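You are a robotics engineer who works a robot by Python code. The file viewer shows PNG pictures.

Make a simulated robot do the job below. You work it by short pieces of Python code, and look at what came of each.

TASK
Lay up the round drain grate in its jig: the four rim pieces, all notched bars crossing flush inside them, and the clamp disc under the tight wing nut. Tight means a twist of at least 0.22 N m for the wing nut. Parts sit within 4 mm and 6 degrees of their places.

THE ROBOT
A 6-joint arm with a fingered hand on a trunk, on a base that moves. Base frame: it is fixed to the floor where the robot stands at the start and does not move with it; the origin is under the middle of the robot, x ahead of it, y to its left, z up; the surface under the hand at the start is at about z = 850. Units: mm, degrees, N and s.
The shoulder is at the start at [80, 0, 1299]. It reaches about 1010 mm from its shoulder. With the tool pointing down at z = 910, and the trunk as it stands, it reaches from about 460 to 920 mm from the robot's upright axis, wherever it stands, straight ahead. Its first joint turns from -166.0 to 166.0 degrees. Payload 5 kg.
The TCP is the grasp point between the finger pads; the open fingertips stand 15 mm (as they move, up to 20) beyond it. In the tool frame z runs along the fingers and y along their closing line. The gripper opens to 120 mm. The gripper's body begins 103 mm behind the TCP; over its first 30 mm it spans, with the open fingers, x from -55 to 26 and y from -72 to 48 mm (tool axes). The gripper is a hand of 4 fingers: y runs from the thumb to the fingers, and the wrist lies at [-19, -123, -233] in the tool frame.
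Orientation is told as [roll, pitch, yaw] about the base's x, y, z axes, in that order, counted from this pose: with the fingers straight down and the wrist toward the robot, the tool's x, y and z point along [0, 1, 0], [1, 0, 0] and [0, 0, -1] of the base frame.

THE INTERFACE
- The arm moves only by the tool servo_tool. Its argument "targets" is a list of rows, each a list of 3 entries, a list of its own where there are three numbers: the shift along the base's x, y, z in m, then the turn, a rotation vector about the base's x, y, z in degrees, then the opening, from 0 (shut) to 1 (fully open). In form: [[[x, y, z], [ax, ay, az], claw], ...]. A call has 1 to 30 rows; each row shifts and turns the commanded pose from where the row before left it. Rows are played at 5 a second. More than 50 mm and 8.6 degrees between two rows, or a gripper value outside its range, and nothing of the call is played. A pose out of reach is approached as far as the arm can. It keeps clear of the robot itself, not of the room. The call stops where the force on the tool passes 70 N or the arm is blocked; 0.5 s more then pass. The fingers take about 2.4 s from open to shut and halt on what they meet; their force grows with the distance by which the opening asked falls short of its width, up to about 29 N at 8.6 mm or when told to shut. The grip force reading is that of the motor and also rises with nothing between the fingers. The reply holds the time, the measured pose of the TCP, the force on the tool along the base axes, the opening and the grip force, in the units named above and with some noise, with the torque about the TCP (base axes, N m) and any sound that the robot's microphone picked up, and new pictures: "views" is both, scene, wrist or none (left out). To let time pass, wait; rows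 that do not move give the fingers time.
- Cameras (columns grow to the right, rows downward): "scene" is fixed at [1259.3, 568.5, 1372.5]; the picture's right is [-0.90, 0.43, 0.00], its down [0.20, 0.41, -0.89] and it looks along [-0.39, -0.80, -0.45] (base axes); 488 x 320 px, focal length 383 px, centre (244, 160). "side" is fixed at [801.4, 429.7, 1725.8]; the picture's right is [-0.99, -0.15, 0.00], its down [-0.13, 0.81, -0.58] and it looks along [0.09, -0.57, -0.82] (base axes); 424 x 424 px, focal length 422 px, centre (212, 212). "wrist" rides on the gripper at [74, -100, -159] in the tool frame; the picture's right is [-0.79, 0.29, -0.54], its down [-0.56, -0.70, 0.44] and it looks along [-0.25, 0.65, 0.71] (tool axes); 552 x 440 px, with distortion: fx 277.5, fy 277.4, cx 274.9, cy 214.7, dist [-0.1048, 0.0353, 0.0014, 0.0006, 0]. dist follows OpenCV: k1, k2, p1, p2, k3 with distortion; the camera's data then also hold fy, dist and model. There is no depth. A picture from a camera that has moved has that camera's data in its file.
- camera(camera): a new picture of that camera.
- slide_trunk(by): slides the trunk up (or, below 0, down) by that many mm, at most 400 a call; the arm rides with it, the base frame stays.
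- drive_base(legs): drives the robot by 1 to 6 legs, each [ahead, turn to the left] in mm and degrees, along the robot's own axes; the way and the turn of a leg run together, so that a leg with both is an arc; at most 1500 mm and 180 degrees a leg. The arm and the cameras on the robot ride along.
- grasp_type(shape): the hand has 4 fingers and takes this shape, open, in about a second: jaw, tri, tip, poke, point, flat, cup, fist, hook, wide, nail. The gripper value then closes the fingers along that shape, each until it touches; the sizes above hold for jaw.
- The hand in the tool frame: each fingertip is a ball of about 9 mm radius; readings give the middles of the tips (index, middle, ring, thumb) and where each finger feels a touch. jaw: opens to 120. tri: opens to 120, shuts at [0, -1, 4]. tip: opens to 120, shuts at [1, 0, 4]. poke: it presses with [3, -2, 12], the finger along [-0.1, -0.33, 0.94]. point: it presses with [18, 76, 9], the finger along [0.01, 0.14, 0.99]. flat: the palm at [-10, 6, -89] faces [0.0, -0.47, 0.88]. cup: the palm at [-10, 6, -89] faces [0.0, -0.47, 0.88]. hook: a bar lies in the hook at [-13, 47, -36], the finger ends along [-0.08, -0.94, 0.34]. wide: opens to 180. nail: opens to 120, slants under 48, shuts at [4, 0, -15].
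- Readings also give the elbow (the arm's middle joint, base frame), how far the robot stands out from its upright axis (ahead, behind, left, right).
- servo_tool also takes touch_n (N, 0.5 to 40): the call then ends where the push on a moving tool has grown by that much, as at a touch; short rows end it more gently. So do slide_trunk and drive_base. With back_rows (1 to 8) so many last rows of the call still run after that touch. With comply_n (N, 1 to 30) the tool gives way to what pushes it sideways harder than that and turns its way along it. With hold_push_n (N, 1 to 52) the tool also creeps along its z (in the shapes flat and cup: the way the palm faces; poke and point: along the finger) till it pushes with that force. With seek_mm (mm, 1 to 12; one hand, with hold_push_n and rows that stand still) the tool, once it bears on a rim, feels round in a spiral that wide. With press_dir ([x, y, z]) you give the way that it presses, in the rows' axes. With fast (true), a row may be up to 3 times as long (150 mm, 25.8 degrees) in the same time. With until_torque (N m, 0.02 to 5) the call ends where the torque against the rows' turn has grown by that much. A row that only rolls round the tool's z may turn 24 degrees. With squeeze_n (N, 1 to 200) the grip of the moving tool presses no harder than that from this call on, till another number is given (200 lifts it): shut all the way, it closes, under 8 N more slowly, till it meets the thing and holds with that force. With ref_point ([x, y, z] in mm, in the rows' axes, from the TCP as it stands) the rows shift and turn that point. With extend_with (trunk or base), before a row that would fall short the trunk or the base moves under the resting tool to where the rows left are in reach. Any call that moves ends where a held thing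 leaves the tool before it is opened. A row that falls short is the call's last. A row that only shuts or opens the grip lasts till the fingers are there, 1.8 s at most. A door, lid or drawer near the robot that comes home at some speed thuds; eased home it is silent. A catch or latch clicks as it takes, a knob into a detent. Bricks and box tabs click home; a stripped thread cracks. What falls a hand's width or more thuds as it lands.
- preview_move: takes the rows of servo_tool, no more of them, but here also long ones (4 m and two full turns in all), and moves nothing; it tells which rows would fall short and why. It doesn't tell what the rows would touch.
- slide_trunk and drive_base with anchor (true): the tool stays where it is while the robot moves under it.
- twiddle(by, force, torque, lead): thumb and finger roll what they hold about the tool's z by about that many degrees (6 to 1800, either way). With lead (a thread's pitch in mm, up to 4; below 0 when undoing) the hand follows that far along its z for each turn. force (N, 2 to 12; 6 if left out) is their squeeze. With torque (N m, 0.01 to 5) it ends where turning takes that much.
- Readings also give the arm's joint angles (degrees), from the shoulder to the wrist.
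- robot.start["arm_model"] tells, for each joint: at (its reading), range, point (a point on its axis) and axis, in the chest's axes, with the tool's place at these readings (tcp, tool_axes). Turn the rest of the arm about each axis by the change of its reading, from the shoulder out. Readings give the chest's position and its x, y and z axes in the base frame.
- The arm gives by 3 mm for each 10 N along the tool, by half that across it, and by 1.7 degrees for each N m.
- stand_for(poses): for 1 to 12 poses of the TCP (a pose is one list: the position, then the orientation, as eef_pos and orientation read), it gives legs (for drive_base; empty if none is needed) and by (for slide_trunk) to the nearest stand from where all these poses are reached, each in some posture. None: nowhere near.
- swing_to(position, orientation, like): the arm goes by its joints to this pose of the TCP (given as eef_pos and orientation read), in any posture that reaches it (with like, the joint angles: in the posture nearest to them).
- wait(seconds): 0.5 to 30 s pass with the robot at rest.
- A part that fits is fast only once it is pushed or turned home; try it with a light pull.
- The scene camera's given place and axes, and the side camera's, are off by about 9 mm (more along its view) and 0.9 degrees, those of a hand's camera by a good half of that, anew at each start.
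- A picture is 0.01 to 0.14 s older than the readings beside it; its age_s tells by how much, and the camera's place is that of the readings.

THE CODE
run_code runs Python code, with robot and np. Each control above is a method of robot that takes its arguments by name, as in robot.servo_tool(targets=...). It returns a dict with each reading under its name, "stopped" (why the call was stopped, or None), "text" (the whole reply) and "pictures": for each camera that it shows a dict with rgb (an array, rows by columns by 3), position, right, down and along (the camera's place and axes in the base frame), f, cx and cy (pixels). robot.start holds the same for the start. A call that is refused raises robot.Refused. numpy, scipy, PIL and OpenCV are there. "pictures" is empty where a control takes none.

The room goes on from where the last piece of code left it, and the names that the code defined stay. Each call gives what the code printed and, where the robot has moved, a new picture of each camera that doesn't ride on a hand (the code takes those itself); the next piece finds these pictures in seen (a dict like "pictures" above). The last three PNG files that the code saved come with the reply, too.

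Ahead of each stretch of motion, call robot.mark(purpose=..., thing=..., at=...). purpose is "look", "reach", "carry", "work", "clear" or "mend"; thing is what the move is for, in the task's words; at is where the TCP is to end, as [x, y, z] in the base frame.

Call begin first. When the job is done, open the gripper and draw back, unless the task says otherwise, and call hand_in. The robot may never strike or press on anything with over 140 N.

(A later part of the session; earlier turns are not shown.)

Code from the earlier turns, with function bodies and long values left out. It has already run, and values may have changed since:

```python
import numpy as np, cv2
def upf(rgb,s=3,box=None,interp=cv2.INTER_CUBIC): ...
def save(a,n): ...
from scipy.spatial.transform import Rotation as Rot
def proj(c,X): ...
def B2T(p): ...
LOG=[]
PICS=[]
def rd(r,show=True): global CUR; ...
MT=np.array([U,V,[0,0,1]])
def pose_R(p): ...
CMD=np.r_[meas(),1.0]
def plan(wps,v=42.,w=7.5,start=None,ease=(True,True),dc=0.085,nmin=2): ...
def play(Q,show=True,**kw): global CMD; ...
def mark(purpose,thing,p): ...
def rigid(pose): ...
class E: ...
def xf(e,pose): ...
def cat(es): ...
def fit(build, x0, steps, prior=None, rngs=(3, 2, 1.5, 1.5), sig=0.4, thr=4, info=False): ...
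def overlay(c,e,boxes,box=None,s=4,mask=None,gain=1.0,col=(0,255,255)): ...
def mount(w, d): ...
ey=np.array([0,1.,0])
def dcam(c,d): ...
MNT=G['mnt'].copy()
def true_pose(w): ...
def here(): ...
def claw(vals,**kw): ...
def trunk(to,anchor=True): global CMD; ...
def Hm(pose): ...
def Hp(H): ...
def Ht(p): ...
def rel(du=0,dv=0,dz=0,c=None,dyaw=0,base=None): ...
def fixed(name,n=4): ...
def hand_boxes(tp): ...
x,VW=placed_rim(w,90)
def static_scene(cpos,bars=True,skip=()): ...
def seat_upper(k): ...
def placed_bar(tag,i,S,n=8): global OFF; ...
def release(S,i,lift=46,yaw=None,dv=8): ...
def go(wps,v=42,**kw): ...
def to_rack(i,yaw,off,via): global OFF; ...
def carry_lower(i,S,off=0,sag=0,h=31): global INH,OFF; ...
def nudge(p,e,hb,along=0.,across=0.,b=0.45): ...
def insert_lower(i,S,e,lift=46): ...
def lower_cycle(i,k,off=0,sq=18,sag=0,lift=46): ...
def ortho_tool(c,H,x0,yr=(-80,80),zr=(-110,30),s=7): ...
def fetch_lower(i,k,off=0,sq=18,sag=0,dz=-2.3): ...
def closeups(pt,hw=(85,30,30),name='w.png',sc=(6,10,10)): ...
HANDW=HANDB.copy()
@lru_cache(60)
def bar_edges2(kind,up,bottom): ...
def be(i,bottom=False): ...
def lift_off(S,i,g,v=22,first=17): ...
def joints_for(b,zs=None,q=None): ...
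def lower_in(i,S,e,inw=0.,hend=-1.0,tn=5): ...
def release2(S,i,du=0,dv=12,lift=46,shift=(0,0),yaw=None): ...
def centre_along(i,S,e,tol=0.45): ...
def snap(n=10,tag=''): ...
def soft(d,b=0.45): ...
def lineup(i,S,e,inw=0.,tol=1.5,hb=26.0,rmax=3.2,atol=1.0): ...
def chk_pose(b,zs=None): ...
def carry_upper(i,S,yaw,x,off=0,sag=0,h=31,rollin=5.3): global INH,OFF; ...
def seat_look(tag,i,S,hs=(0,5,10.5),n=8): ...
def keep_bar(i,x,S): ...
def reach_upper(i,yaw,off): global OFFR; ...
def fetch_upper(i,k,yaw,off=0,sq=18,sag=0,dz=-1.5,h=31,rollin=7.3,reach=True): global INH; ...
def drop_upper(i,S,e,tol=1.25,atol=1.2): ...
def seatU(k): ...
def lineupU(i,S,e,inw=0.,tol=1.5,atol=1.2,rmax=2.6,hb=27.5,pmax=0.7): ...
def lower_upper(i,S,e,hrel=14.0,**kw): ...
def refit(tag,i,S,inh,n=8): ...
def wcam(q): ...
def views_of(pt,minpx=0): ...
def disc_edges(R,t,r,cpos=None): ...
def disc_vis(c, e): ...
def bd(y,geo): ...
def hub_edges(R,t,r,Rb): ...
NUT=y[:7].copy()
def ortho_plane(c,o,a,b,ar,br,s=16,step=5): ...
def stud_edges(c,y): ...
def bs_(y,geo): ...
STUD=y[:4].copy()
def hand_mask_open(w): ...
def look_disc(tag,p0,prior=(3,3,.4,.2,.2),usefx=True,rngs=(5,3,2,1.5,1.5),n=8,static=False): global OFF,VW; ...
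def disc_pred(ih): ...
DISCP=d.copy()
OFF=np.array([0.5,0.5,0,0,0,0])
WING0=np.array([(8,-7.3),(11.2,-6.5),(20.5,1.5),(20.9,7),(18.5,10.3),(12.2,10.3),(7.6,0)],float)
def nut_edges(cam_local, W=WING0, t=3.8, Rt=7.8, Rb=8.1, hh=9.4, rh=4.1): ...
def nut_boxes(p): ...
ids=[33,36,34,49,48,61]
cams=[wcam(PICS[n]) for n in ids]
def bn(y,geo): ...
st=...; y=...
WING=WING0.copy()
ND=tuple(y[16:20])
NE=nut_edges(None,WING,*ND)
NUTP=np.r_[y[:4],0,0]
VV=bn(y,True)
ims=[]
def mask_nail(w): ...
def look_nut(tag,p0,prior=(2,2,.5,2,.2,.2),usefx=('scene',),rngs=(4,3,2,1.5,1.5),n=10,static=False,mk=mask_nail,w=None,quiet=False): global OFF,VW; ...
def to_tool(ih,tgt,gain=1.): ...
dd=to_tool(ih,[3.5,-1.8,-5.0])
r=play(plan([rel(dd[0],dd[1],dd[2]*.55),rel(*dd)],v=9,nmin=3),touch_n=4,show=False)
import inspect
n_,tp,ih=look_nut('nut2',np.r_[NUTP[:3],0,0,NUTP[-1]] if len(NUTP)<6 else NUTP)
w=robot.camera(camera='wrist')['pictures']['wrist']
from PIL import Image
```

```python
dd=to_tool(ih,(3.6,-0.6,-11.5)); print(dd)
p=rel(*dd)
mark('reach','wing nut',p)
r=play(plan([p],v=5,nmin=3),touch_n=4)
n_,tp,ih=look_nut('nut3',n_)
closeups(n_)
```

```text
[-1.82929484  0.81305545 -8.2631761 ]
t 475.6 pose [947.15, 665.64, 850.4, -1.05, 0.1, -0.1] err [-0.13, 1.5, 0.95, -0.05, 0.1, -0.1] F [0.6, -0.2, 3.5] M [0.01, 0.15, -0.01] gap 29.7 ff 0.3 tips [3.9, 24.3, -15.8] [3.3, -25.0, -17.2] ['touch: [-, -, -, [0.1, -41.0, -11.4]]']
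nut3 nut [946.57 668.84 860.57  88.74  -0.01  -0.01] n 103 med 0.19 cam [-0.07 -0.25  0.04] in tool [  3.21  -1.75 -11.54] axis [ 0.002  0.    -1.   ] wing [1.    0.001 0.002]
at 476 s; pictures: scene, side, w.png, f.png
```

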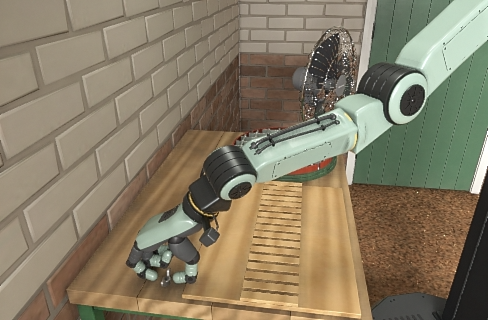

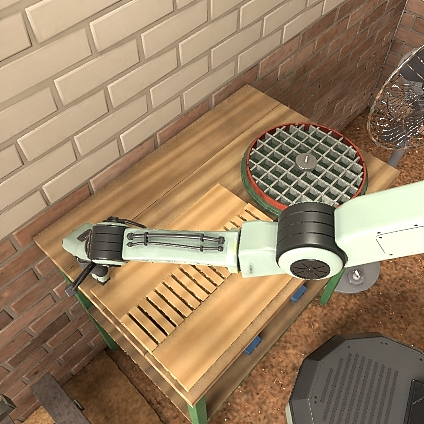

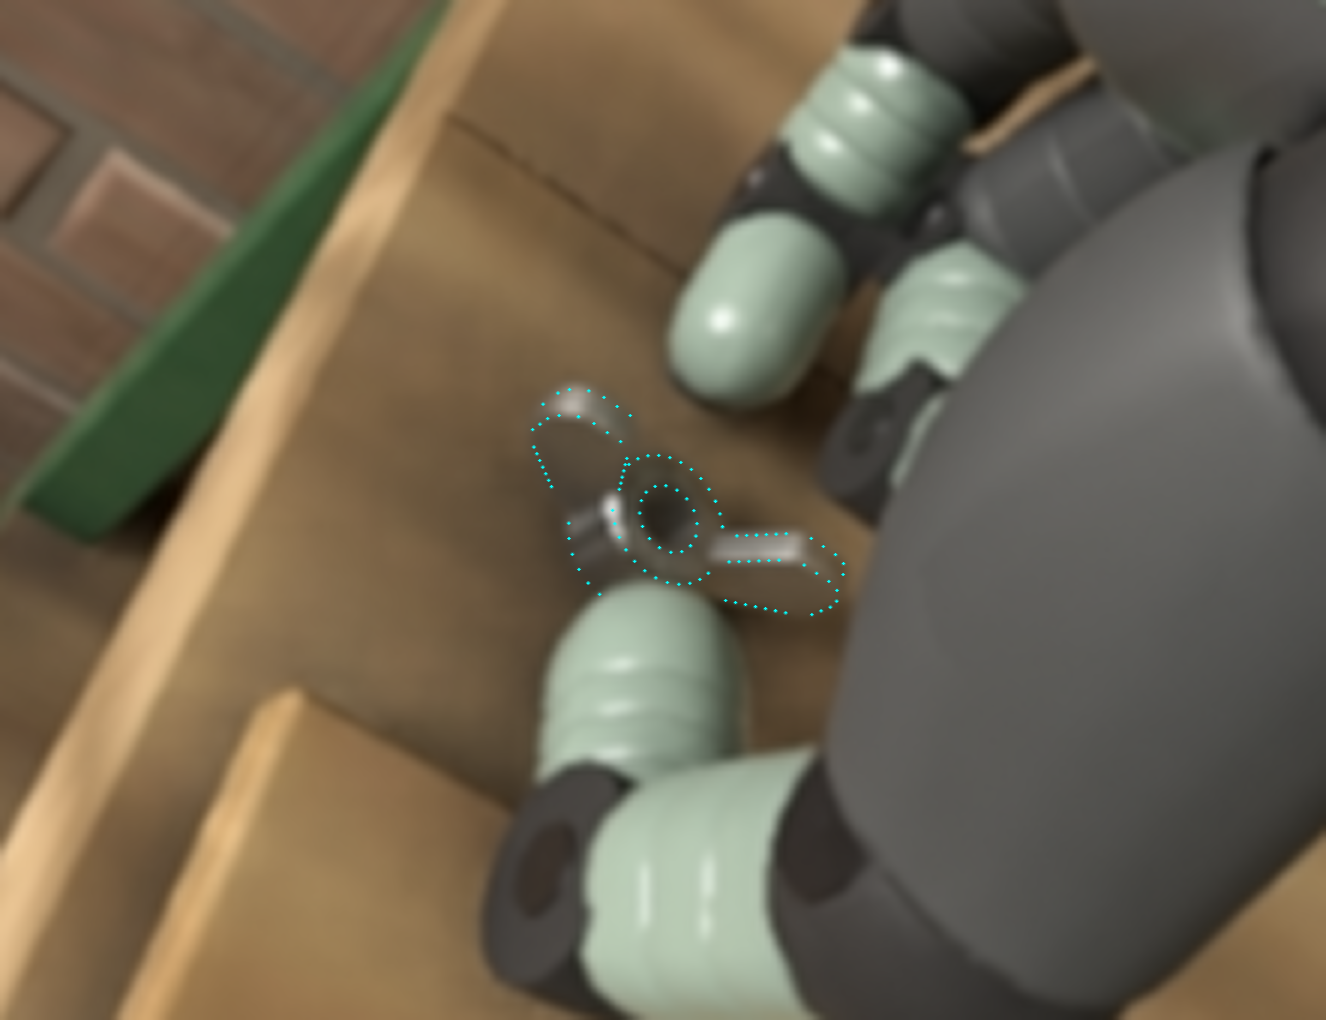

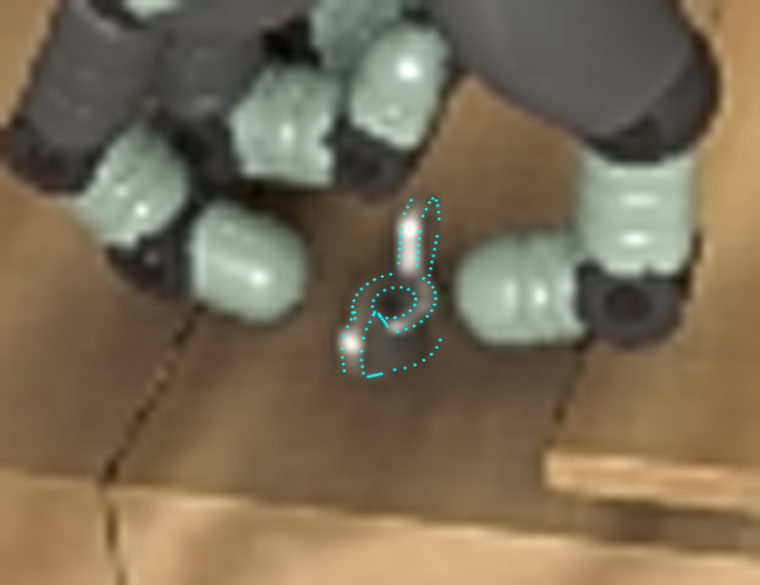

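```python
for L in LOG[-45:]:
    print(L['clock'],L['shape'],B2T(L['eef_pos']).round(1),'gap',L['finger_gap'],'ff',L['finger_force'],L['fingertips'][0],L['fingertips'][3],L.get('touch'),B2T(L['contact_force']).round(1))
print(tp.round(2))
```

```text
394.1 tri [753.2 482.  902.3] gap 7.5 ff 0.0 [10.8, 13.5, 4.5] [0.2, -14.4, 4.4] None [ 0.1 -0.7 -0.1]
395.9 tri [750.2 481.9 885.5] gap 7.5 ff 0.0 [10.8, 13.5, 4.5] [0.2, -14.4, 4.4] None [0.2 0.6 0.4]
397.2 tri [750.7 479.5 886.5] gap 4.7 ff 18.0 [10.9, 10.3, 4.5] [-0.1, -7.7, 2.1] [[10.5, 4.2, 4.5], [-12.6, 3.9, 3.0], None, [-0.3, -0.9, 2.9]] [ 0.5  0.5 -0.2]
400.6 tri [767.9 150.8 920.1] gap 4.3 ff 17.9 [10.9, 10.3, 4.5] [-0.1, -7.7, 2.1] [[10.7, 3.5, 4.2], [-12.1, 3.0, 3.0], None, [0.1, -0.7, 3.5]] [ 0.2 -1.4 -3.7]
401.4 tri [767.3 148.4 915. ] gap 4.3 ff 18.5 [10.9, 10.3, 4.5] [-0.1, -7.7, 2.1] [[10.3, 3.6, 4.6], [-11.1, 3.4, 2.9], None, [-0.3, -1.5, 2.9]] [-0.6 -0.3 -2.6]
402.1 tri [767.  148.7 916.2] gap 4.9 ff 18.0 [10.9, 10.3, 4.5] [0.0, -9.7, 2.3] [[11.2, 4.4, 3.2], [-11.2, 3.6, 2.2], None, [-0.4, -1.2, 3.4]] [-0.1 -0.2 -1.8]
403.6 tri [766.3 149.5 904.8] gap 4.9 ff 17.9 [10.9, 10.3, 4.5] [0.0, -9.7, 2.3] [[10.9, 3.7, 3.0], [-11.0, 3.0, 2.8], None, [0.2, -2.2, 3.2]] [-1.4  0.6 -2.2]
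404.5 tri [765.3 149.2 905.3] gap 8.0 ff 0.0 [11.1, 11.7, 3.9] [0.0, -11.5, 3.1] None [-0.2 -0.  -0.4]
407.1 tri [771.9 458.3 932.1] gap 7.2 ff 0.1 [11.2, 12.7, 5.3] [0.7, -13.9, 1.8] None [-0.4 -0.1 -0.2]
408.1 tri [773.1 457.5 903.4] gap 7.2 ff 0.0 [11.2, 12.7, 5.3] [0.7, -13.9, 1.8] None [-0.4  0.1 -0.6]
409.7 tri [770.4 457.2 885. ] gap 7.2 ff 0.2 [11.2, 12.7, 5.3] [0.7, -13.9, 1.8] [None, None, None, [-0.5, -26.6, -0.4]] [-0.3  0.1  0.6]
410.9 tri [770.8 454.9 883.5] gap 3.1 ff 24.1 [10.6, 8.9, 5.2] [-0.4, -8.9, 2.1] [[11.3, 3.4, 3.9], [-12.4, 3.5, 4.2], None, [0.4, -2.9, 3.3]] [-0.8  1.3  1. ]
414.3 tri [786.8 113.  919.7] gap 2.8 ff 24.0 [10.6, 8.9, 5.2] [-0.4, -9.1, 3.1] [[11.6, 3.9, 3.7], [-11.5, 3.3, 3.0], None, [-0.1, -2.5, 3.0]] [ 0.3 -0.1 -2.3]
415.4 tri [785.4 113.4 915.5] gap 2.6 ff 23.9 [10.6, 8.9, 5.2] [-0.4, -9.1, 3.1] [[10.8, 2.7, 4.1], [-11.1, 2.3, 4.4], None, [0.1, -1.8, 3.2]] [ 1.   0.5 -1.7]
416.3 tri [783.  113.9 917.4] gap 2.5 ff 24.2 [10.6, 8.9, 5.2] [-0.4, -9.1, 3.1] [[10.5, 1.7, 4.1], [-10.6, 3.4, 3.6], None, [0.6, -2.2, 2.8]] [ 0.4 -0.1 -1.8]
417.2 tri [783.7 113.1 915.2] gap 2.5 ff 23.4 [10.6, 8.9, 5.2] [-0.4, -9.1, 3.1] [[11.3, 2.4, 4.2], [-11.1, 3.2, 4.3], None, [0.9, -2.2, 2.8]] [ 0.1 -0.5 -2.4]
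418.9 tri [783.4 114.4 904.3] gap 3.0 ff 24.2 [10.6, 8.9, 5.2] [-0.4, -9.1, 3.1] [[10.9, 3.4, 3.9], [-11.9, 2.7, 2.8], None, [0.0, -2.5, 4.0]] [ 1.4 -0.  -3.1]
420.5 tri [783.7 112.9 906. ] gap 3.1 ff 23.5 [10.6, 8.9, 5.2] [-0.4, -9.1, 3.1] [[11.2, 2.4, 4.0], [-11.8, 2.9, 2.9], None, [-0.6, -2.3, 3.5]] [-0.6  0.5 -2.2]
421.8 tri [783.7 112.8 905.9] gap 7.6 ff 0.0 [10.2, 12.9, 5.0] [-0.2, -14.4, 4.2] None [ 0.9 -0.  -0.3]
424.7 tri [753.3 434.5 901.3] gap 8.3 ff 0.2 [10.2, 12.9, 5.0] [-0.5, -14.9, 2.9] None [ 0.   0.1 -0.6]
426.3 tri [749.6 430.  884.9] gap 8.3 ff 0.2 [10.2, 12.9, 5.0] [-0.5, -14.9, 2.9] None [ 0.  -0.6 -0.1]
427.6 tri [752.1 429.8 883.8] gap 1.9 ff 16.4 [10.3, 8.7, 4.7] [-0.5, -10.2, 2.6] [[10.1, 3.0, 4.9], [-11.3, 3.0, 4.9], None, [-0.2, -1.6, 3.0]] [-1.1  0.5 -0.6]
430.4 tri [766.  222.4 918.5] gap 1.0 ff 16.4 [12.3, 9.6, 4.6] [-0.5, -10.2, 2.6] [[11.5, 2.2, 3.5], [-12.9, 2.1, 4.0], None, [0.3, -3.5, 2.5]] [-0.7 -0.4 -1.9]
432.1 tri [766.3 223.1 903.6] gap 1.0 ff 16.2 [11.1, 9.6, 4.7] [-0.5, -10.2, 2.6] [[10.7, 2.4, 4.1], [-11.4, 1.9, 4.6], None, [0.2, -4.0, 3.3]] [-0.5 -0.8 -2. ]
432.6 tri [766.5 223.6 902.8] gap 0.6 ff 15.9 [11.1, 9.6, 4.7] [-0.5, -10.2, 2.6] [[11.5, 2.0, 4.7], [-12.2, 1.7, 3.5], None, [0.0, -2.8, 2.4]] [-0.4 -0.  -1.1]
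433.9 tri [766.5 223.6 903.2] gap 7.4 ff 0.0 [11.1, 12.6, 5.3] [0.2, -14.6, 2.3] None [-0.1  0.2  0.4]
437.5 tri [980.8 351.  985. ] gap 67.0 ff 0.1 [10.4, 43.5, 5.5] [-0.2, -45.1, 4.1] None [ 1.1  0.5 -0.9]
439.2 tri [980.2 351.7 888.9] gap 70.7 ff 0.1 [10.4, 43.5, 5.5] [-0.2, -45.1, 4.1] None [-0.  -0.1  0.2]
441.8 tri [1027.9  328.9  879.8] gap 70.7 ff 0.1 [10.4, 43.5, 5.5] [-0.2, -45.1, 4.1] None [ 0.3 -0.8  0.3]
444.4 tri [1027.2  331.4  865.9] gap 70.7 ff 0.1 [10.4, 43.5, 5.5] [-0.2, -45.1, 4.1] [None, [-15.5, 42.6, 15.0], None, None] [0.2 0.  0.6]
446.5 tri [1027.7  331.3  866.1] gap 48.1 ff 13.8 [11.9, 33.8, 4.6] [-0.2, -32.9, 2.7] [[10.6, 28.0, 6.2], [-8.3, 28.7, 4.6], None, [1.2, -25.5, 6.0]] [ 1.9 -0.4  1.3]
448.0 tri [1028.9  332.1  879.7] gap 38.1 ff 14.1 [11.6, 28.0, 4.1] [-0.3, -26.9, 2.7] [[11.3, 22.2, 5.0], [-10.0, 22.4, 5.6], None, [-1.3, -29.6, 13.2]] [-0.1 -0.2 -1.2]
450.0 tri [1028.9  332.1  879.6] gap 37.6 ff 13.9 [11.5, 28.0, 2.8] [-0.8, -27.5, 3.0] [[10.1, 22.0, 5.1], [-6.9, 23.9, 11.7], None, [0.3, -30.2, 13.6]] [-0.2 -0.5 -2. ]
452.3 tri [1027.7  333.3  874.2] gap 62.3 ff 0.1 [12.3, 41.8, 5.4] [0.1, -42.0, 4.4] None [-0.7 -0.1  0.1]
453.3 tri [1025.8  334.9  871.8] gap 62.3 ff 0.1 [12.3, 41.8, 5.4] [0.1, -42.0, 4.4] None [ 1.2 -1.1  0. ]
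455.2 tri [1026.8  333.3  871.6] gap 37.5 ff 9.0 [11.3, 24.5, 4.1] [0.3, -26.7, 3.4] [[10.9, 22.4, 12.3], [-6.4, 24.2, 13.9], None, [1.9, -30.1, 14.6]] [ 1.4 -0.7  3.4]
456.9 tri [1025.6  335.   885.3] gap 36.3 ff 11.9 [10.6, 23.0, 3.8] [0.6, -27.3, 2.7] [[5.8, 24.0, 13.9], [-6.5, 24.9, 14.7], None, [1.5, -29.7, 14.0]] [-0.5 -0.5 -1.8]
460.5 tri [766.9  95.9 943.8] gap 36.0 ff 12.2 [10.6, 23.0, 3.8] [0.6, -27.3, 2.7] [[6.6, 24.0, 14.2], [-5.9, 23.9, 14.0], None, [0.1, -28.9, 14.9]] [-0.9 -0.  -1.5]
462.6 tri [770.2  97.3 936.2] gap 36.1 ff 11.8 [10.6, 23.0, 3.8] [0.6, -27.3, 2.7] [[6.5, 23.8, 13.5], [-6.5, 23.2, 14.2], None, [0.8, -28.7, 14.2]] [ 0.4 -0.7 -1.2]
464.7 tri [768.8  96.5 913.2] gap 36.1 ff 12.4 [10.6, 23.0, 3.8] [0.6, -27.3, 2.7] [[6.6, 23.6, 14.0], [-5.8, 24.3, 14.2], None, [0.1, -29.3, 13.7]] [-0.4 -0.5  0.7]
467.1 tri [773.1 107.2 949.9] gap 71.6 ff 0.0 [11.1, 44.7, 5.1] [0.1, -46.3, 3.0] None [-0.1  0.7  0.5]
468.0 nail [773.  106.9 949.7] gap 115.1 ff 0.1 [1.2, 68.8, 3.1] [-0.8, -69.0, 1.4] None [ 0.3  0.2 -0.4]
471.9 nail [944.9 670.9 900.6] gap 29.5 ff 0.1 [3.7, 21.4, -14.9] [3.3, -25.0, -17.2] None [ 0.9 -0.4  0.6]
474.4 nail [949.3 663.6 857. ] gap 30.5 ff 0.0 [3.9, 24.3, -15.8] [3.3, -25.0, -17.2] None [ 0.6 -0.3 -0.8]
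475.6 nail [947.2 665.6 850.4] gap 29.7 ff 0.3 [3.9, 24.3, -15.8] [3.3, -25.0, -17.2] [None, None, None, [0.1, -41.0, -11.4]] [ 0.6 -0.2  3.5]
[948.25 665.62 849.03  -1.22   0.02   0.12]
at 476 s; pictures: none, as the robot has not moved
```

```python
r=claw([0.17,0.08,0.0,0.0],squeeze_n=7)
n_,tp,ih=look_nut('nut4',n_,prior=(2,2,1,5,3,3))
closeups(n_)
```

```text
t 477.6 pose [947.7, 665.89, 848.6, -1.05, 0.1, -0.1] err [0.42, 1.76, -0.85, -0.05, 0.1, -0.1] F [-1.0, 0.5, 2.3] M [-0.01, 0.02, -0.01] gap 11.7 ff 5.2 tips [5.2, 14.8, -14.5] [3.2, -15.1, -18.0] ['mean force: [-0.28, 0.25, 1.95]', 'touch: [[3.9, 8.0, -10.6], -, -, [3.9, -7.5, -10.8]]']
nut4 nut [946.85 669.44 860.93  88.99  -0.32  -0.85] n 66 med 0.23 cam [-0.01 -0.26  0.01] in tool [  3.52   0.03 -12.68] axis [-0.005 -0.013 -1.   ] wing [ 1.    -0.003 -0.005]
at 478 s; pictures: scene, side, w.png, f.png
```

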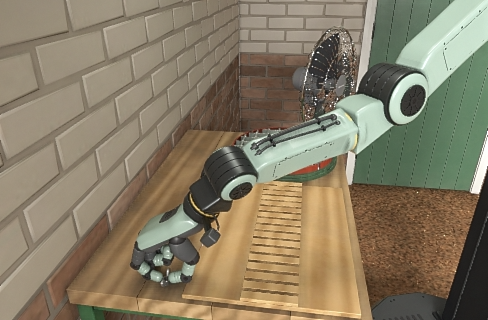

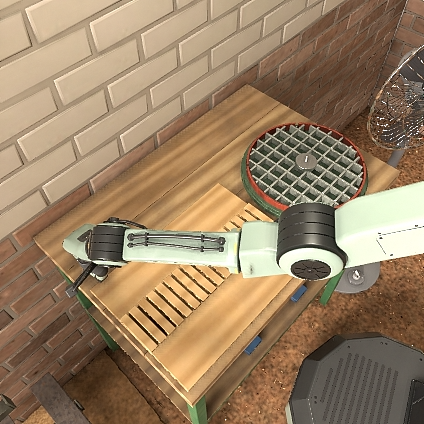

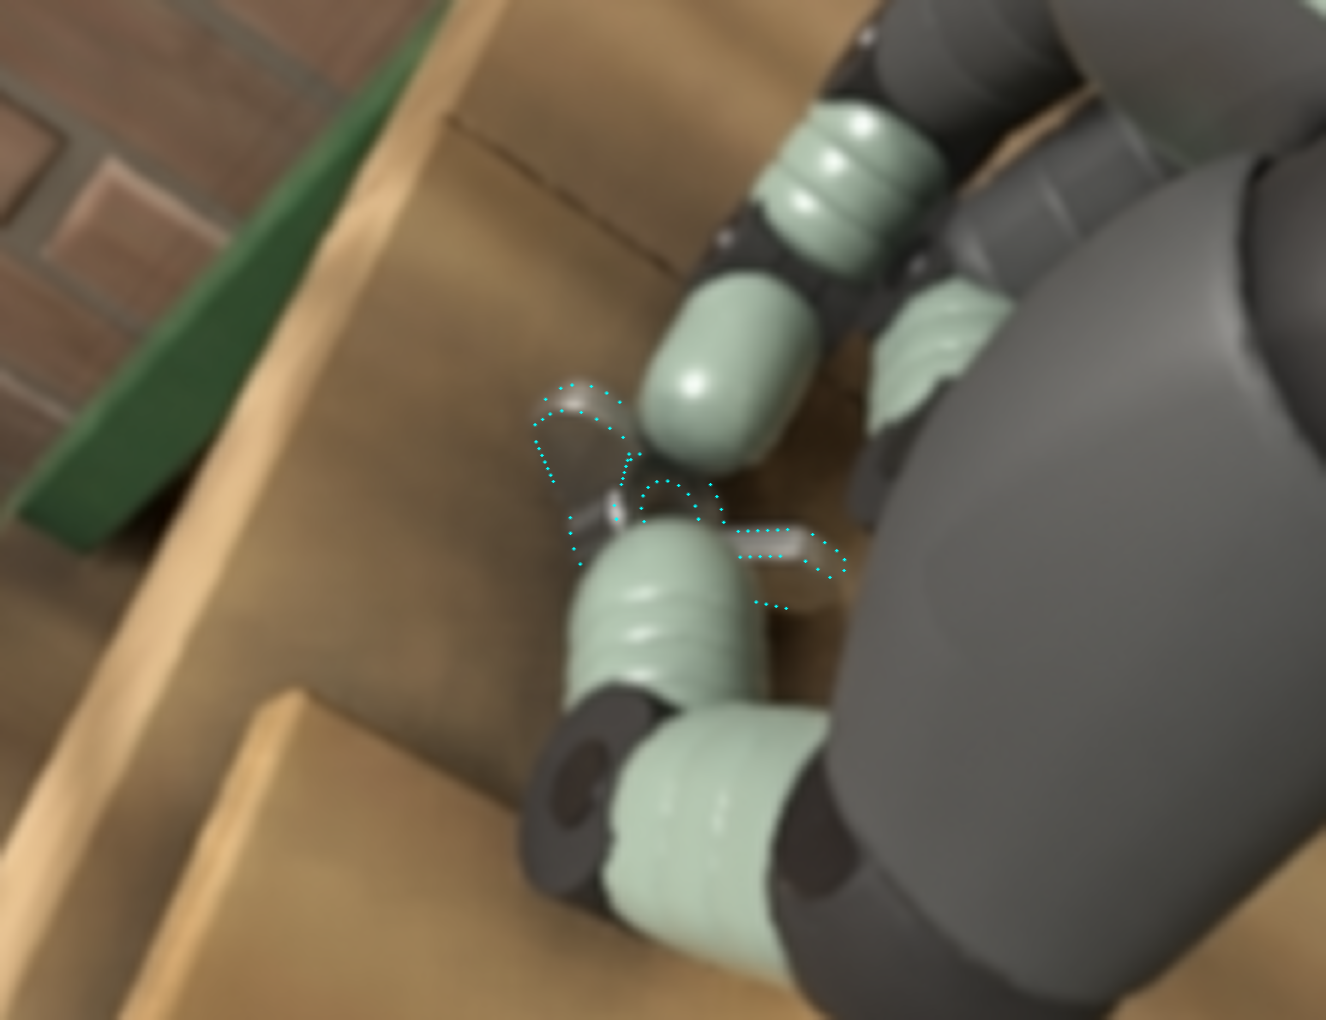

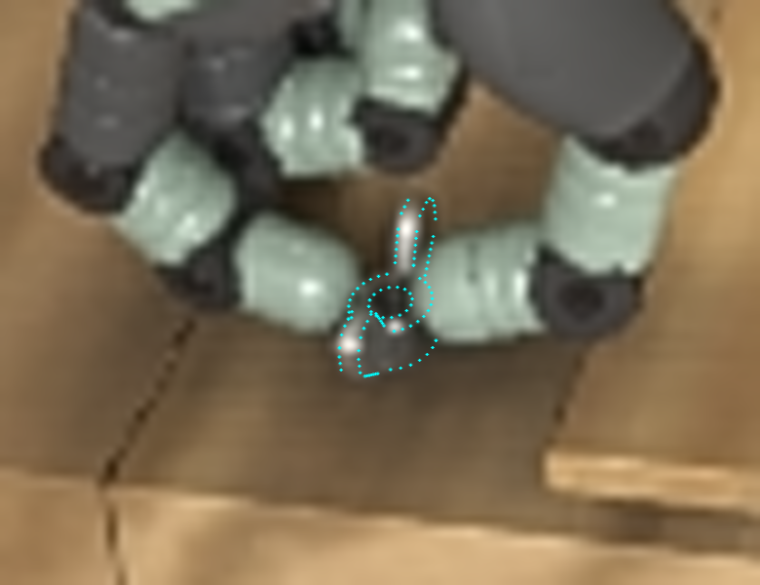

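```python
mark('carry','wing nut',[STUD[0]-0,STUD[1]-3.5,915])
r=play([rel(dz=3),rel(dz=10),rel(dz=18),rel(dz=25),rel(dz=28)])
p0=n_.copy(); p0[2]+=28.5
n_,tp,ih=look_nut('nut5',p0,prior=(2,2,2,5,5,5))
closeups(n_)
```

```text
t 479.1 pose [947.36, 664.09, 876.5, -1.05, -0.0, -0.2] err [0.08, -0.05, -0.95, -0.05, -0.0, -0.2] F [0.1, -0.1, -0.2] M [-0.01, -0.01, 0.01] gap 9.1 ff 6.9 tips [5.2, 14.8, -14.5] [3.2, -15.1, -18.0] ['touch: [[4.7, 8.6, -7.8], -, -, [4.1, -8.0, -8.0]]']
nut5 nut [946.25 669.17 888.4   87.57  -3.01  -0.1 ] n 65 med 0.27 cam [ 0.09  0.2  -0.03] in tool [  4.36  -0.85 -11.76] axis [-0.052 -0.003 -0.999] wing [ 0.998  0.021 -0.052]
at 479 s; pictures: scene, side, w.png, f.png
```

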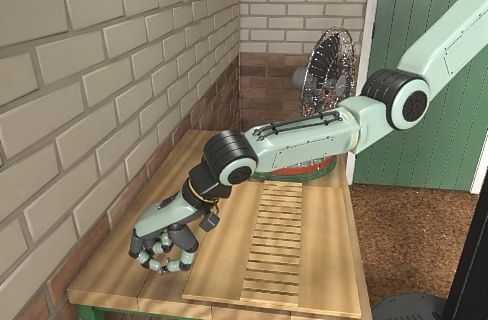

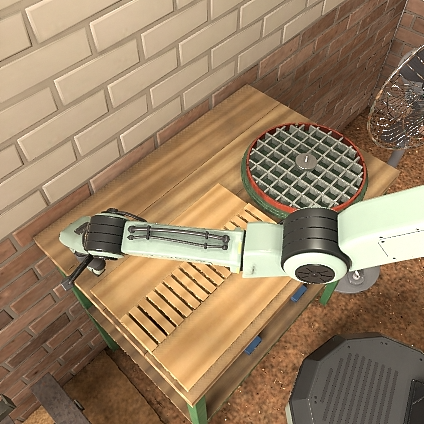

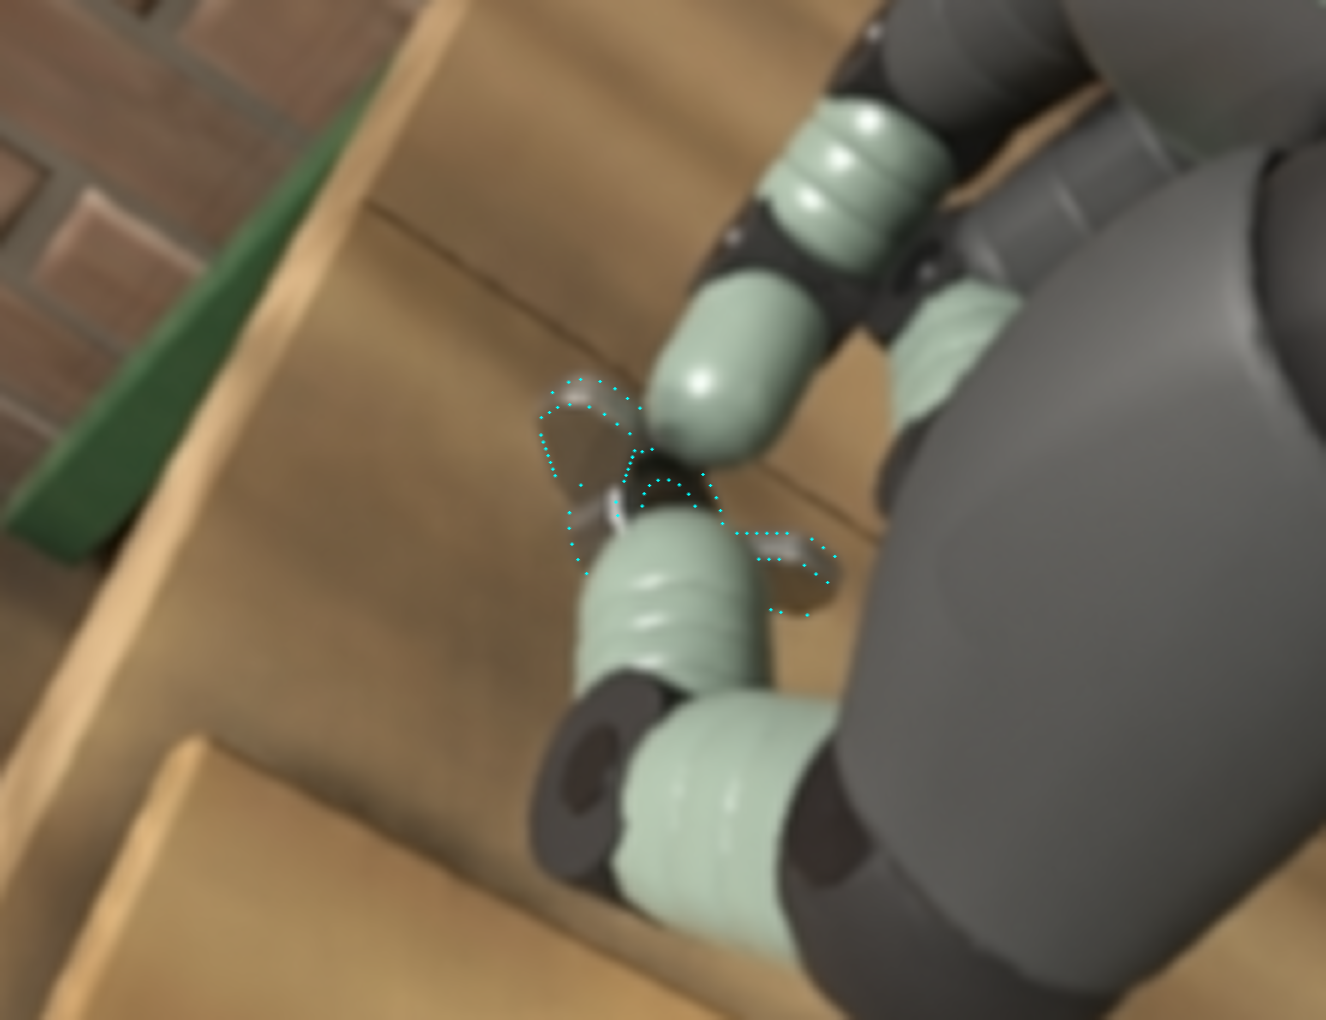

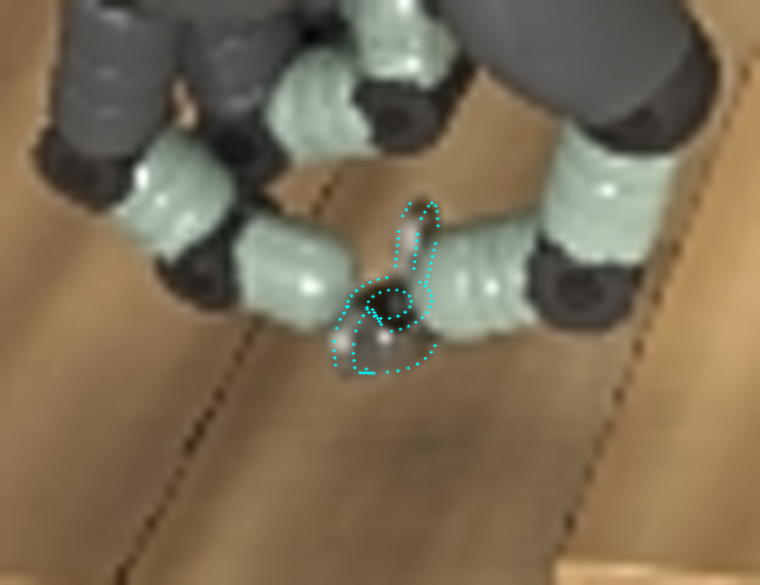

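```python
INH=ih.copy()
for zs in (1412,1480,1550):
  for yaw in (90,75,60,45,0,-45,-60,-75,-90,-105,-120):
    print(zs,yaw,np.round(joints_for([766,97,915,yaw,0,0,0],zs),0) if not isinstance(joints_for([766,97,915,yaw,0,0,0],zs),tuple) else joints_for([766,97,915,yaw,0,0,0],zs))
print([ (j['range']) for j in robot.start['arm_model']['joints']] if 'joints' in robot.start['arm_model'] else robot.start['arm_model'])
```

```text
1412 90 (array([  49.,   31.,    0.,   76.,   38., -122., -104.]), np.float64(0.0), array([ 496.,  145., 1085.]), array([ 785.,  -26., 1148.]))
1412 75 (array([  50.,   27.,    0.,   83.,   40., -116.,  -91.]), np.float64(0.0), array([ 472.,  152., 1068.]), array([ 753.,  -27., 1148.]))
1412 60 (array([  52.,   23.,    0.,   90.,   40., -110.,  -79.]), np.float64(0.0), array([ 447.,  163., 1053.]), array([ 721.,  -19., 1148.]))
1412 45 (array([  52.,   19.,    0.,   96.,   37., -104.,  -66.]), np.float64(0.0), array([ 424.,  177., 1039.]), array([ 693.,   -4., 1148.]))
1412 0 (array([ 46.,   8.,   0., 112.,  17., -86., -24.]), np.float64(0.0), array([ 366.,  227., 1014.]), array([ 643.,   78., 1148.]))
1412 -45 (array([ 33.,   6.,   0., 114., -18., -87.,  26.]), np.float64(0.0), array([ 362.,  250., 1011.]), array([ 665.,  170., 1148.]))
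1412 -60 (array([ 29.,   8.,   0., 111., -27., -93.,  41.]), np.float64(0.0), array([ 378.,  253., 1014.]), array([ 688.,  194., 1148.]))
1412 -75 (array([  26.,   11.,    0.,  107.,  -34., -100.,   55.]), np.float64(0.0), array([ 401.,  254., 1020.]), array([ 715.,  211., 1148.]))
1412 -90 (array([  24.,   15.,    0.,  102.,  -39., -108.,   69.]), np.float64(0.0), array([ 428.,  255., 1029.]), array([ 747.,  220., 1148.]))
1412 -105 (array([  24.,   19.,    0.,   95.,  -41., -115.,   81.]), np.float64(0.0), array([ 456.,  253., 1041.]), array([ 779.,  221., 1148.]))
1412 -120 (array([  24.,   24.,    0.,   88.,  -40., -122.,   95.]), np.float64(0.0), array([ 483.,  249., 1055.]), array([ 811.,  213., 1148.]))
1480 90 (array([  49.,   30.,    0.,   66.,   34., -113., -112.]), np.float64(0.0), array([ 491.,  148., 1149.]), array([ 785.,  -26., 1148.]))
1480 75 (array([  50.,   26.,    0.,   73.,   37., -108.,  -98.]), np.float64(0.0), array([ 464.,  156., 1131.]), array([ 753.,  -27., 1148.]))
1480 60 (array([  52.,   21.,    0.,   81.,   38., -102.,  -85.]), np.float64(0.0), array([ 438.,  169., 1115.]), array([ 721.,  -19., 1148.]))
1480 45 (array([ 52.,  16.,   0.,  88.,  36., -95., -73.]), np.float64(0.0), array([ 411.,  185., 1101.]), array([ 693.,   -4., 1148.]))
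1480 0 (array([ 46.,   5.,   0., 104.,  17., -75., -28.]), np.float64(0.0), array([ 348.,  236., 1078.]), array([ 643.,   78., 1148.]))
1480 -45 (array([ 33.,   3.,   0., 106., -18., -76.,  29.]), np.float64(0.0), array([ 342.,  255., 1075.]), array([ 665.,  170., 1148.]))
1480 -60 (array([ 29.,   5.,   0., 103., -27., -83.,  46.]), np.float64(0.0), array([ 359.,  256., 1078.]), array([ 688.,  194., 1148.]))
1480 -75 (array([ 26.,   9.,   0.,  99., -34., -91.,  62.]), np.float64(0.0), array([ 383.,  257., 1083.]), array([ 715.,  211., 1148.]))
1480 -90 (array([ 24.,  13.,   0.,  93., -37., -99.,  75.]), np.float64(0.0), array([ 411.,  257., 1091.]), array([ 747.,  220., 1148.]))
1480 -105 (array([  24.,   17.,    0.,   87.,  -38., -107.,   89.]), np.float64(0.0), array([ 442.,  255., 1103.]), array([ 779.,  221., 1148.]))
1480 -120 (array([  24.,   22.,    0.,   80.,  -37., -114.,  102.]), np.float64(0.0), array([ 472.,  250., 1117.]), array([ 811.,  213., 1148.]))
1550 90 (array([  49.,   68.,    0.,  -28., -145.,   66.,   38.]), np.float64(0.0), array([ 622.,   71., 1433.]), array([ 785.,  -26., 1148.]))
1550 75 (array([  50.,   71.,    0.,  -37., -316.,  -56.,  220.]), np.float64(0.0), array([ 620.,   58., 1452.]), array([ 753.,  -27., 1148.]))
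1550 60 (array([ 52.,  21.,   0.,  69.,  37., -92., -93.]), np.float64(0.0), array([ 438.,  169., 1185.]), array([ 721.,  -19., 1148.]))
1550 45 (array([ 52.,  16.,   0.,  77.,  36., -86., -79.]), np.float64(0.0), array([ 409.,  187., 1170.]), array([ 693.,   -4., 1148.]))
1550 0 (array([ 46.,   4.,   0.,  93.,  18., -64., -31.]), np.float64(0.0), array([ 342.,  240., 1146.]), array([ 643.,   78., 1148.]))
1550 -45 (array([ 33.,   2.,   0.,  95., -19., -65.,  33.]), np.float64(0.0), array([ 335.,  257., 1144.]), array([ 665.,  170., 1148.]))
1550 -60 (array([ 29.,   4.,   0.,  93., -28., -73.,  52.]), np.float64(0.0), array([ 352.,  258., 1147.]), array([ 688.,  194., 1148.]))
1550 -75 (array([ 26.,   8.,   0.,  88., -34., -81.,  68.]), np.float64(0.0), array([ 377.,  258., 1152.]), array([ 715.,  211., 1148.]))
1550 -90 (array([ 24.,  12.,   0.,  82., -37., -90.,  82.]), np.float64(0.0), array([ 407.,  257., 1160.]), array([ 747.,  220., 1148.]))
1550 -105 (array([ 24.,  17.,   0.,  76., -37., -98.,  96.]), np.float64(0.0), array([ 439.,  255., 1172.]), array([ 779.,  221., 1148.]))
1550 -120 (array([ 24.,  73.,   0., -44., -43., -54., 147.]), np.float64(0.0), array([ 682.,  227., 1465.]), array([ 811.,  213., 1148.]))
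{'at': [25.16, 48.15, 0.0, 102.05, 16.38, -114.98, -13.49], 'range': [[-164.0, 164.0], [-66.0, 124.0], [0.0, 0.0], [2.0, 147.0], [-164.0, 164.0], [-115.0, 115.0], [-172.0, 172.0]], 'point': [[79.9, 0.1, 105.1], [79.9, 0.1, 0.1], [162.2, -38.6, -81.4], [377.7, -139.8, -242.7], [457.1, -177.1, -167.5], [561.0, -225.9, 33.1], [603.1, -225.9, -22.8]], 'axis': [[0.0001, -0.0001, -1.0], [-0.4252, -0.9051, 0.0], [0.0, 0.0, 0.0], [-0.4252, -0.9051, 0.0], [0.4497, -0.2112, 0.8679], [-0.1865, -0.9724, -0.1401], [0.6019, -0.0004, -0.7986]], 'slides': [False, False, False, False, False, False, False], 'tcp': [683.9, -206.6, -199.9], 'tool_axes': [[0.0002, 1.0, -0.0004], [1.0, -0.0002, 0.0001], [0.0001, -0.0004, -1.0]]}
at 479 s; pictures: none, as the robot has not moved
```

```python
tg=np.array([STUD[0],STUD[1],921+9.3+13,0,0,0.]); 
# tool pose: level hand, yaw 82, nut over the stud
Rt=MT@pose_R([0,0,0,82,0,0]); pos=tg[:3]-Rt@ih[:3,3]
goal=np.r_[pos,82,0,0,0]; print(goal)
mark('carry','wing nut',goal-[0,0,25,0,0,0,0])
r=trunk(1480,anchor=False); print(CMD.round(1),r['finger_gap'],r.get('touch'))
mid=np.r_[(CMD[:2]*0.25+goal[:2]*0.75),950,62,0,0,0]
r=go([mid,goal],v=40); rd(r); print(r.get('touch'))
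```

```text
[770.78860633  97.77897969 931.53552904  82.           0.           0.           0.        ]
trunk [309.6, 85.9, 1479.2] [946.4 665.6 943.   -1.   -0.   -0.2] None
[947.3 664.1 945.1  -1.    0.    0.    0. ] 9.1 [[4.1, 8.4, -7.6], None, None, [4.5, -7.9, -8.0]]
n 18 q4min 48 q6min -112 arm-over-bench 172 fan -5 err 0.0
t 484.5 T [770.5  98.2 930. ] rpy [0.2, 0.1, 47.4] F [0.5, -0.5, -0.4] M [0.03, -0.03, 0.0] gap 9.0 ff 6.9 stop None
[[3.5, 7.9, -7.1], None, None, [4.8, -7.6, -7.0]]
at 484 s; pictures: scene, side
```

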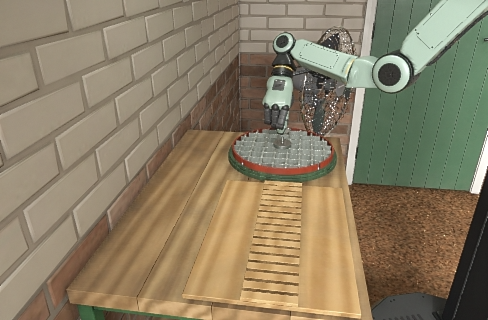

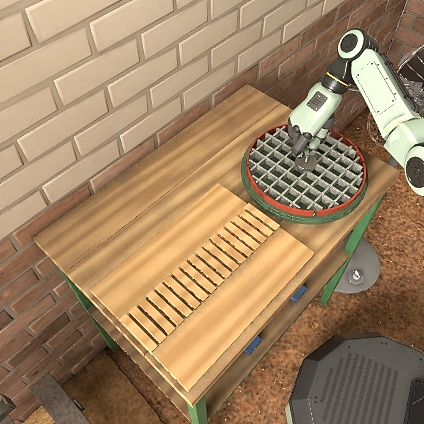

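```python
t0=here(); p0=Hp(Ht(t0)@INH); print(t0.round(2),np.round(p0,2))
n_,tp,ih=look_nut('nut6',p0,prior=(1.5,1.5,1.5,5,5,5),static=True,usefx=('scene','side'))
closeups(n_)
```

```text
[769.85  97.93 929.5   81.58  -0.05   0.24] [765.47  97.73 941.28 170.36  -3.2   -0.03]
nut6 nut [766.43  98.24 941.24 168.45  -3.59   3.2 ] n 63 med 0.21 cam [0.74 0.87 0.06] in tool [  4.08  -1.17 -11.66] axis [-0.061  0.051 -0.997] wing [ 0.997  0.055 -0.059]
at 484 s; pictures: w.png, f.png
```

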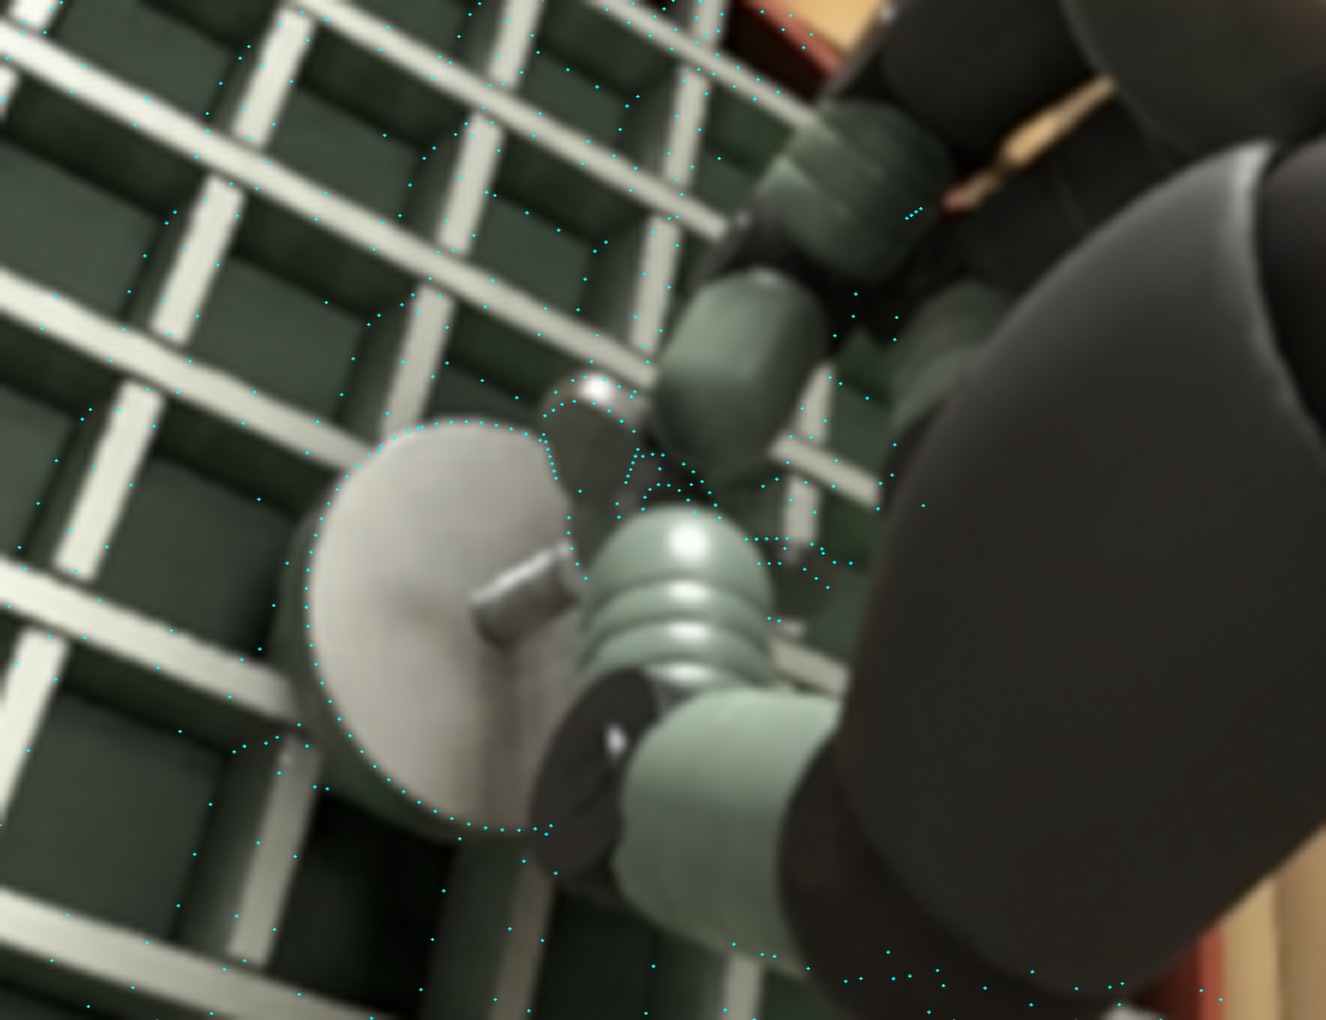

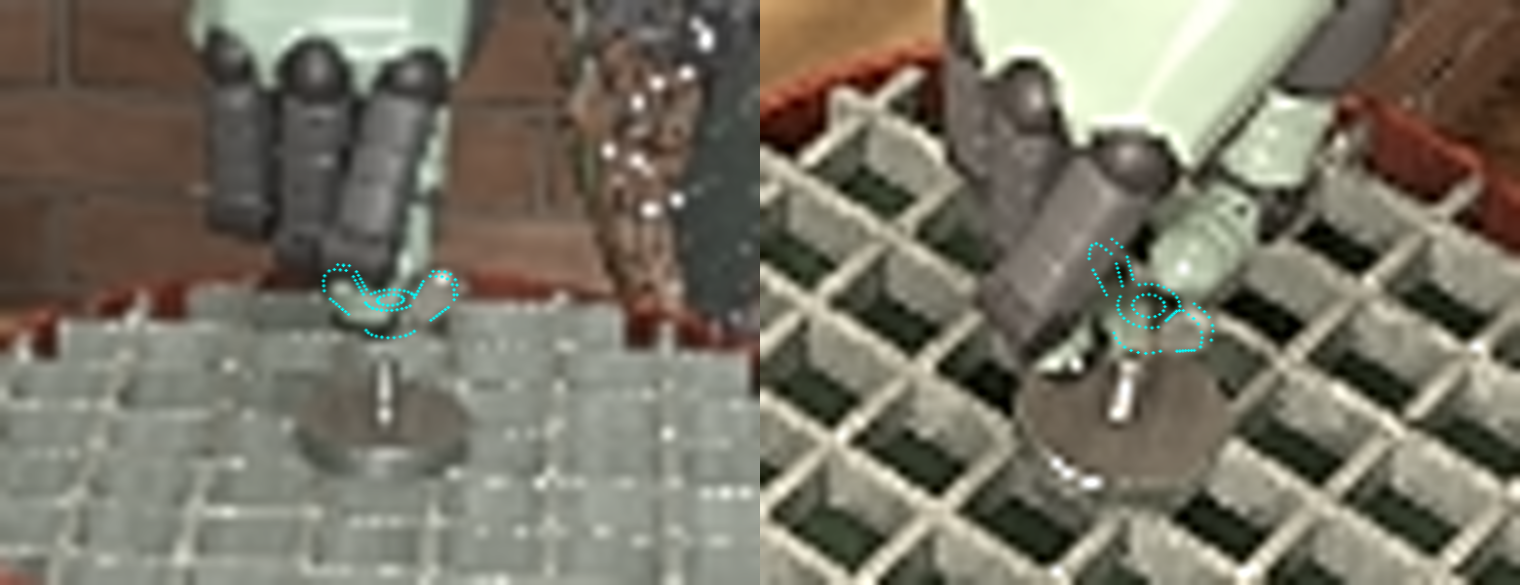

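```python
w=snap(24,'nut6b')
c,e_,bx,m=VW[0]
p=proj(c,np.array(n_[:3]))[0]; box=(int(p[0]-45),int(p[1]-35),int(p[0]+45),int(p[1]+35))
a=np.asarray(w['rgb'],np.float32); g=255*np.clip((a-8)/130,0,1)**0.7
im1=upf(g,8,box)
c2=dict(c); c2['rgb']=g
im2=overlay(c2,xf(NE,n_),nut_boxes(n_),box,8,m)
save(np.hstack([im1,im2]),'w.png')
H=Hm(n_); print('axis',H[:3,2].round(3),'bottom',(H[:3,3]-9.3*H[:3,2]).round(2),STUD)
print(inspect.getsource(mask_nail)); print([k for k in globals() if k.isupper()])
```

```text
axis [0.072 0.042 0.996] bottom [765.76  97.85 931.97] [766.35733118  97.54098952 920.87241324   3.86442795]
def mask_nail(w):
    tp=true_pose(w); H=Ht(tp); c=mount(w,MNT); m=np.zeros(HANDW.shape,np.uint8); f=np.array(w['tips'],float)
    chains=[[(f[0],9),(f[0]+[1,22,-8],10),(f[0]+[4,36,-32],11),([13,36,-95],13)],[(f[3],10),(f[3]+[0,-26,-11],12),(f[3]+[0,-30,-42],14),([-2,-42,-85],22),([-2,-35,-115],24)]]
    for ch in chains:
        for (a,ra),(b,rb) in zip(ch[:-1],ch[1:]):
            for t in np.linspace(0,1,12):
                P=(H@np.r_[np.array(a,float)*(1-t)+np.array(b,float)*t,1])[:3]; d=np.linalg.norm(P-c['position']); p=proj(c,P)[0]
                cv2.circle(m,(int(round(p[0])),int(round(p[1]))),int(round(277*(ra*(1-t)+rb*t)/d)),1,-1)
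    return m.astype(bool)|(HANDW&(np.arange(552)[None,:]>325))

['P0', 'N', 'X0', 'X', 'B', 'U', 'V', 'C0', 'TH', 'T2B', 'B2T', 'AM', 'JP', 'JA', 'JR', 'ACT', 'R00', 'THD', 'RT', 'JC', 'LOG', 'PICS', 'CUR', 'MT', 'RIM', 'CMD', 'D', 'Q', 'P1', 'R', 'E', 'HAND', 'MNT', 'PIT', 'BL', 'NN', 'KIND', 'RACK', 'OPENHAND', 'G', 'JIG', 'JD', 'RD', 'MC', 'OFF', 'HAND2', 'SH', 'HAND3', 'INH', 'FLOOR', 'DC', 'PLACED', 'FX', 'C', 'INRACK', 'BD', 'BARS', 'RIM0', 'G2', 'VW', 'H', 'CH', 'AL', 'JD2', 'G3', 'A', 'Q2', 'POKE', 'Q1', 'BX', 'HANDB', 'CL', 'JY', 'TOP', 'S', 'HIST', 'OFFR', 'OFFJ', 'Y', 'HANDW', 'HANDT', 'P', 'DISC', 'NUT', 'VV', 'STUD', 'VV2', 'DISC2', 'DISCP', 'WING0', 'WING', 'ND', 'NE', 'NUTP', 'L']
at 484 s; pictures: w.png
```

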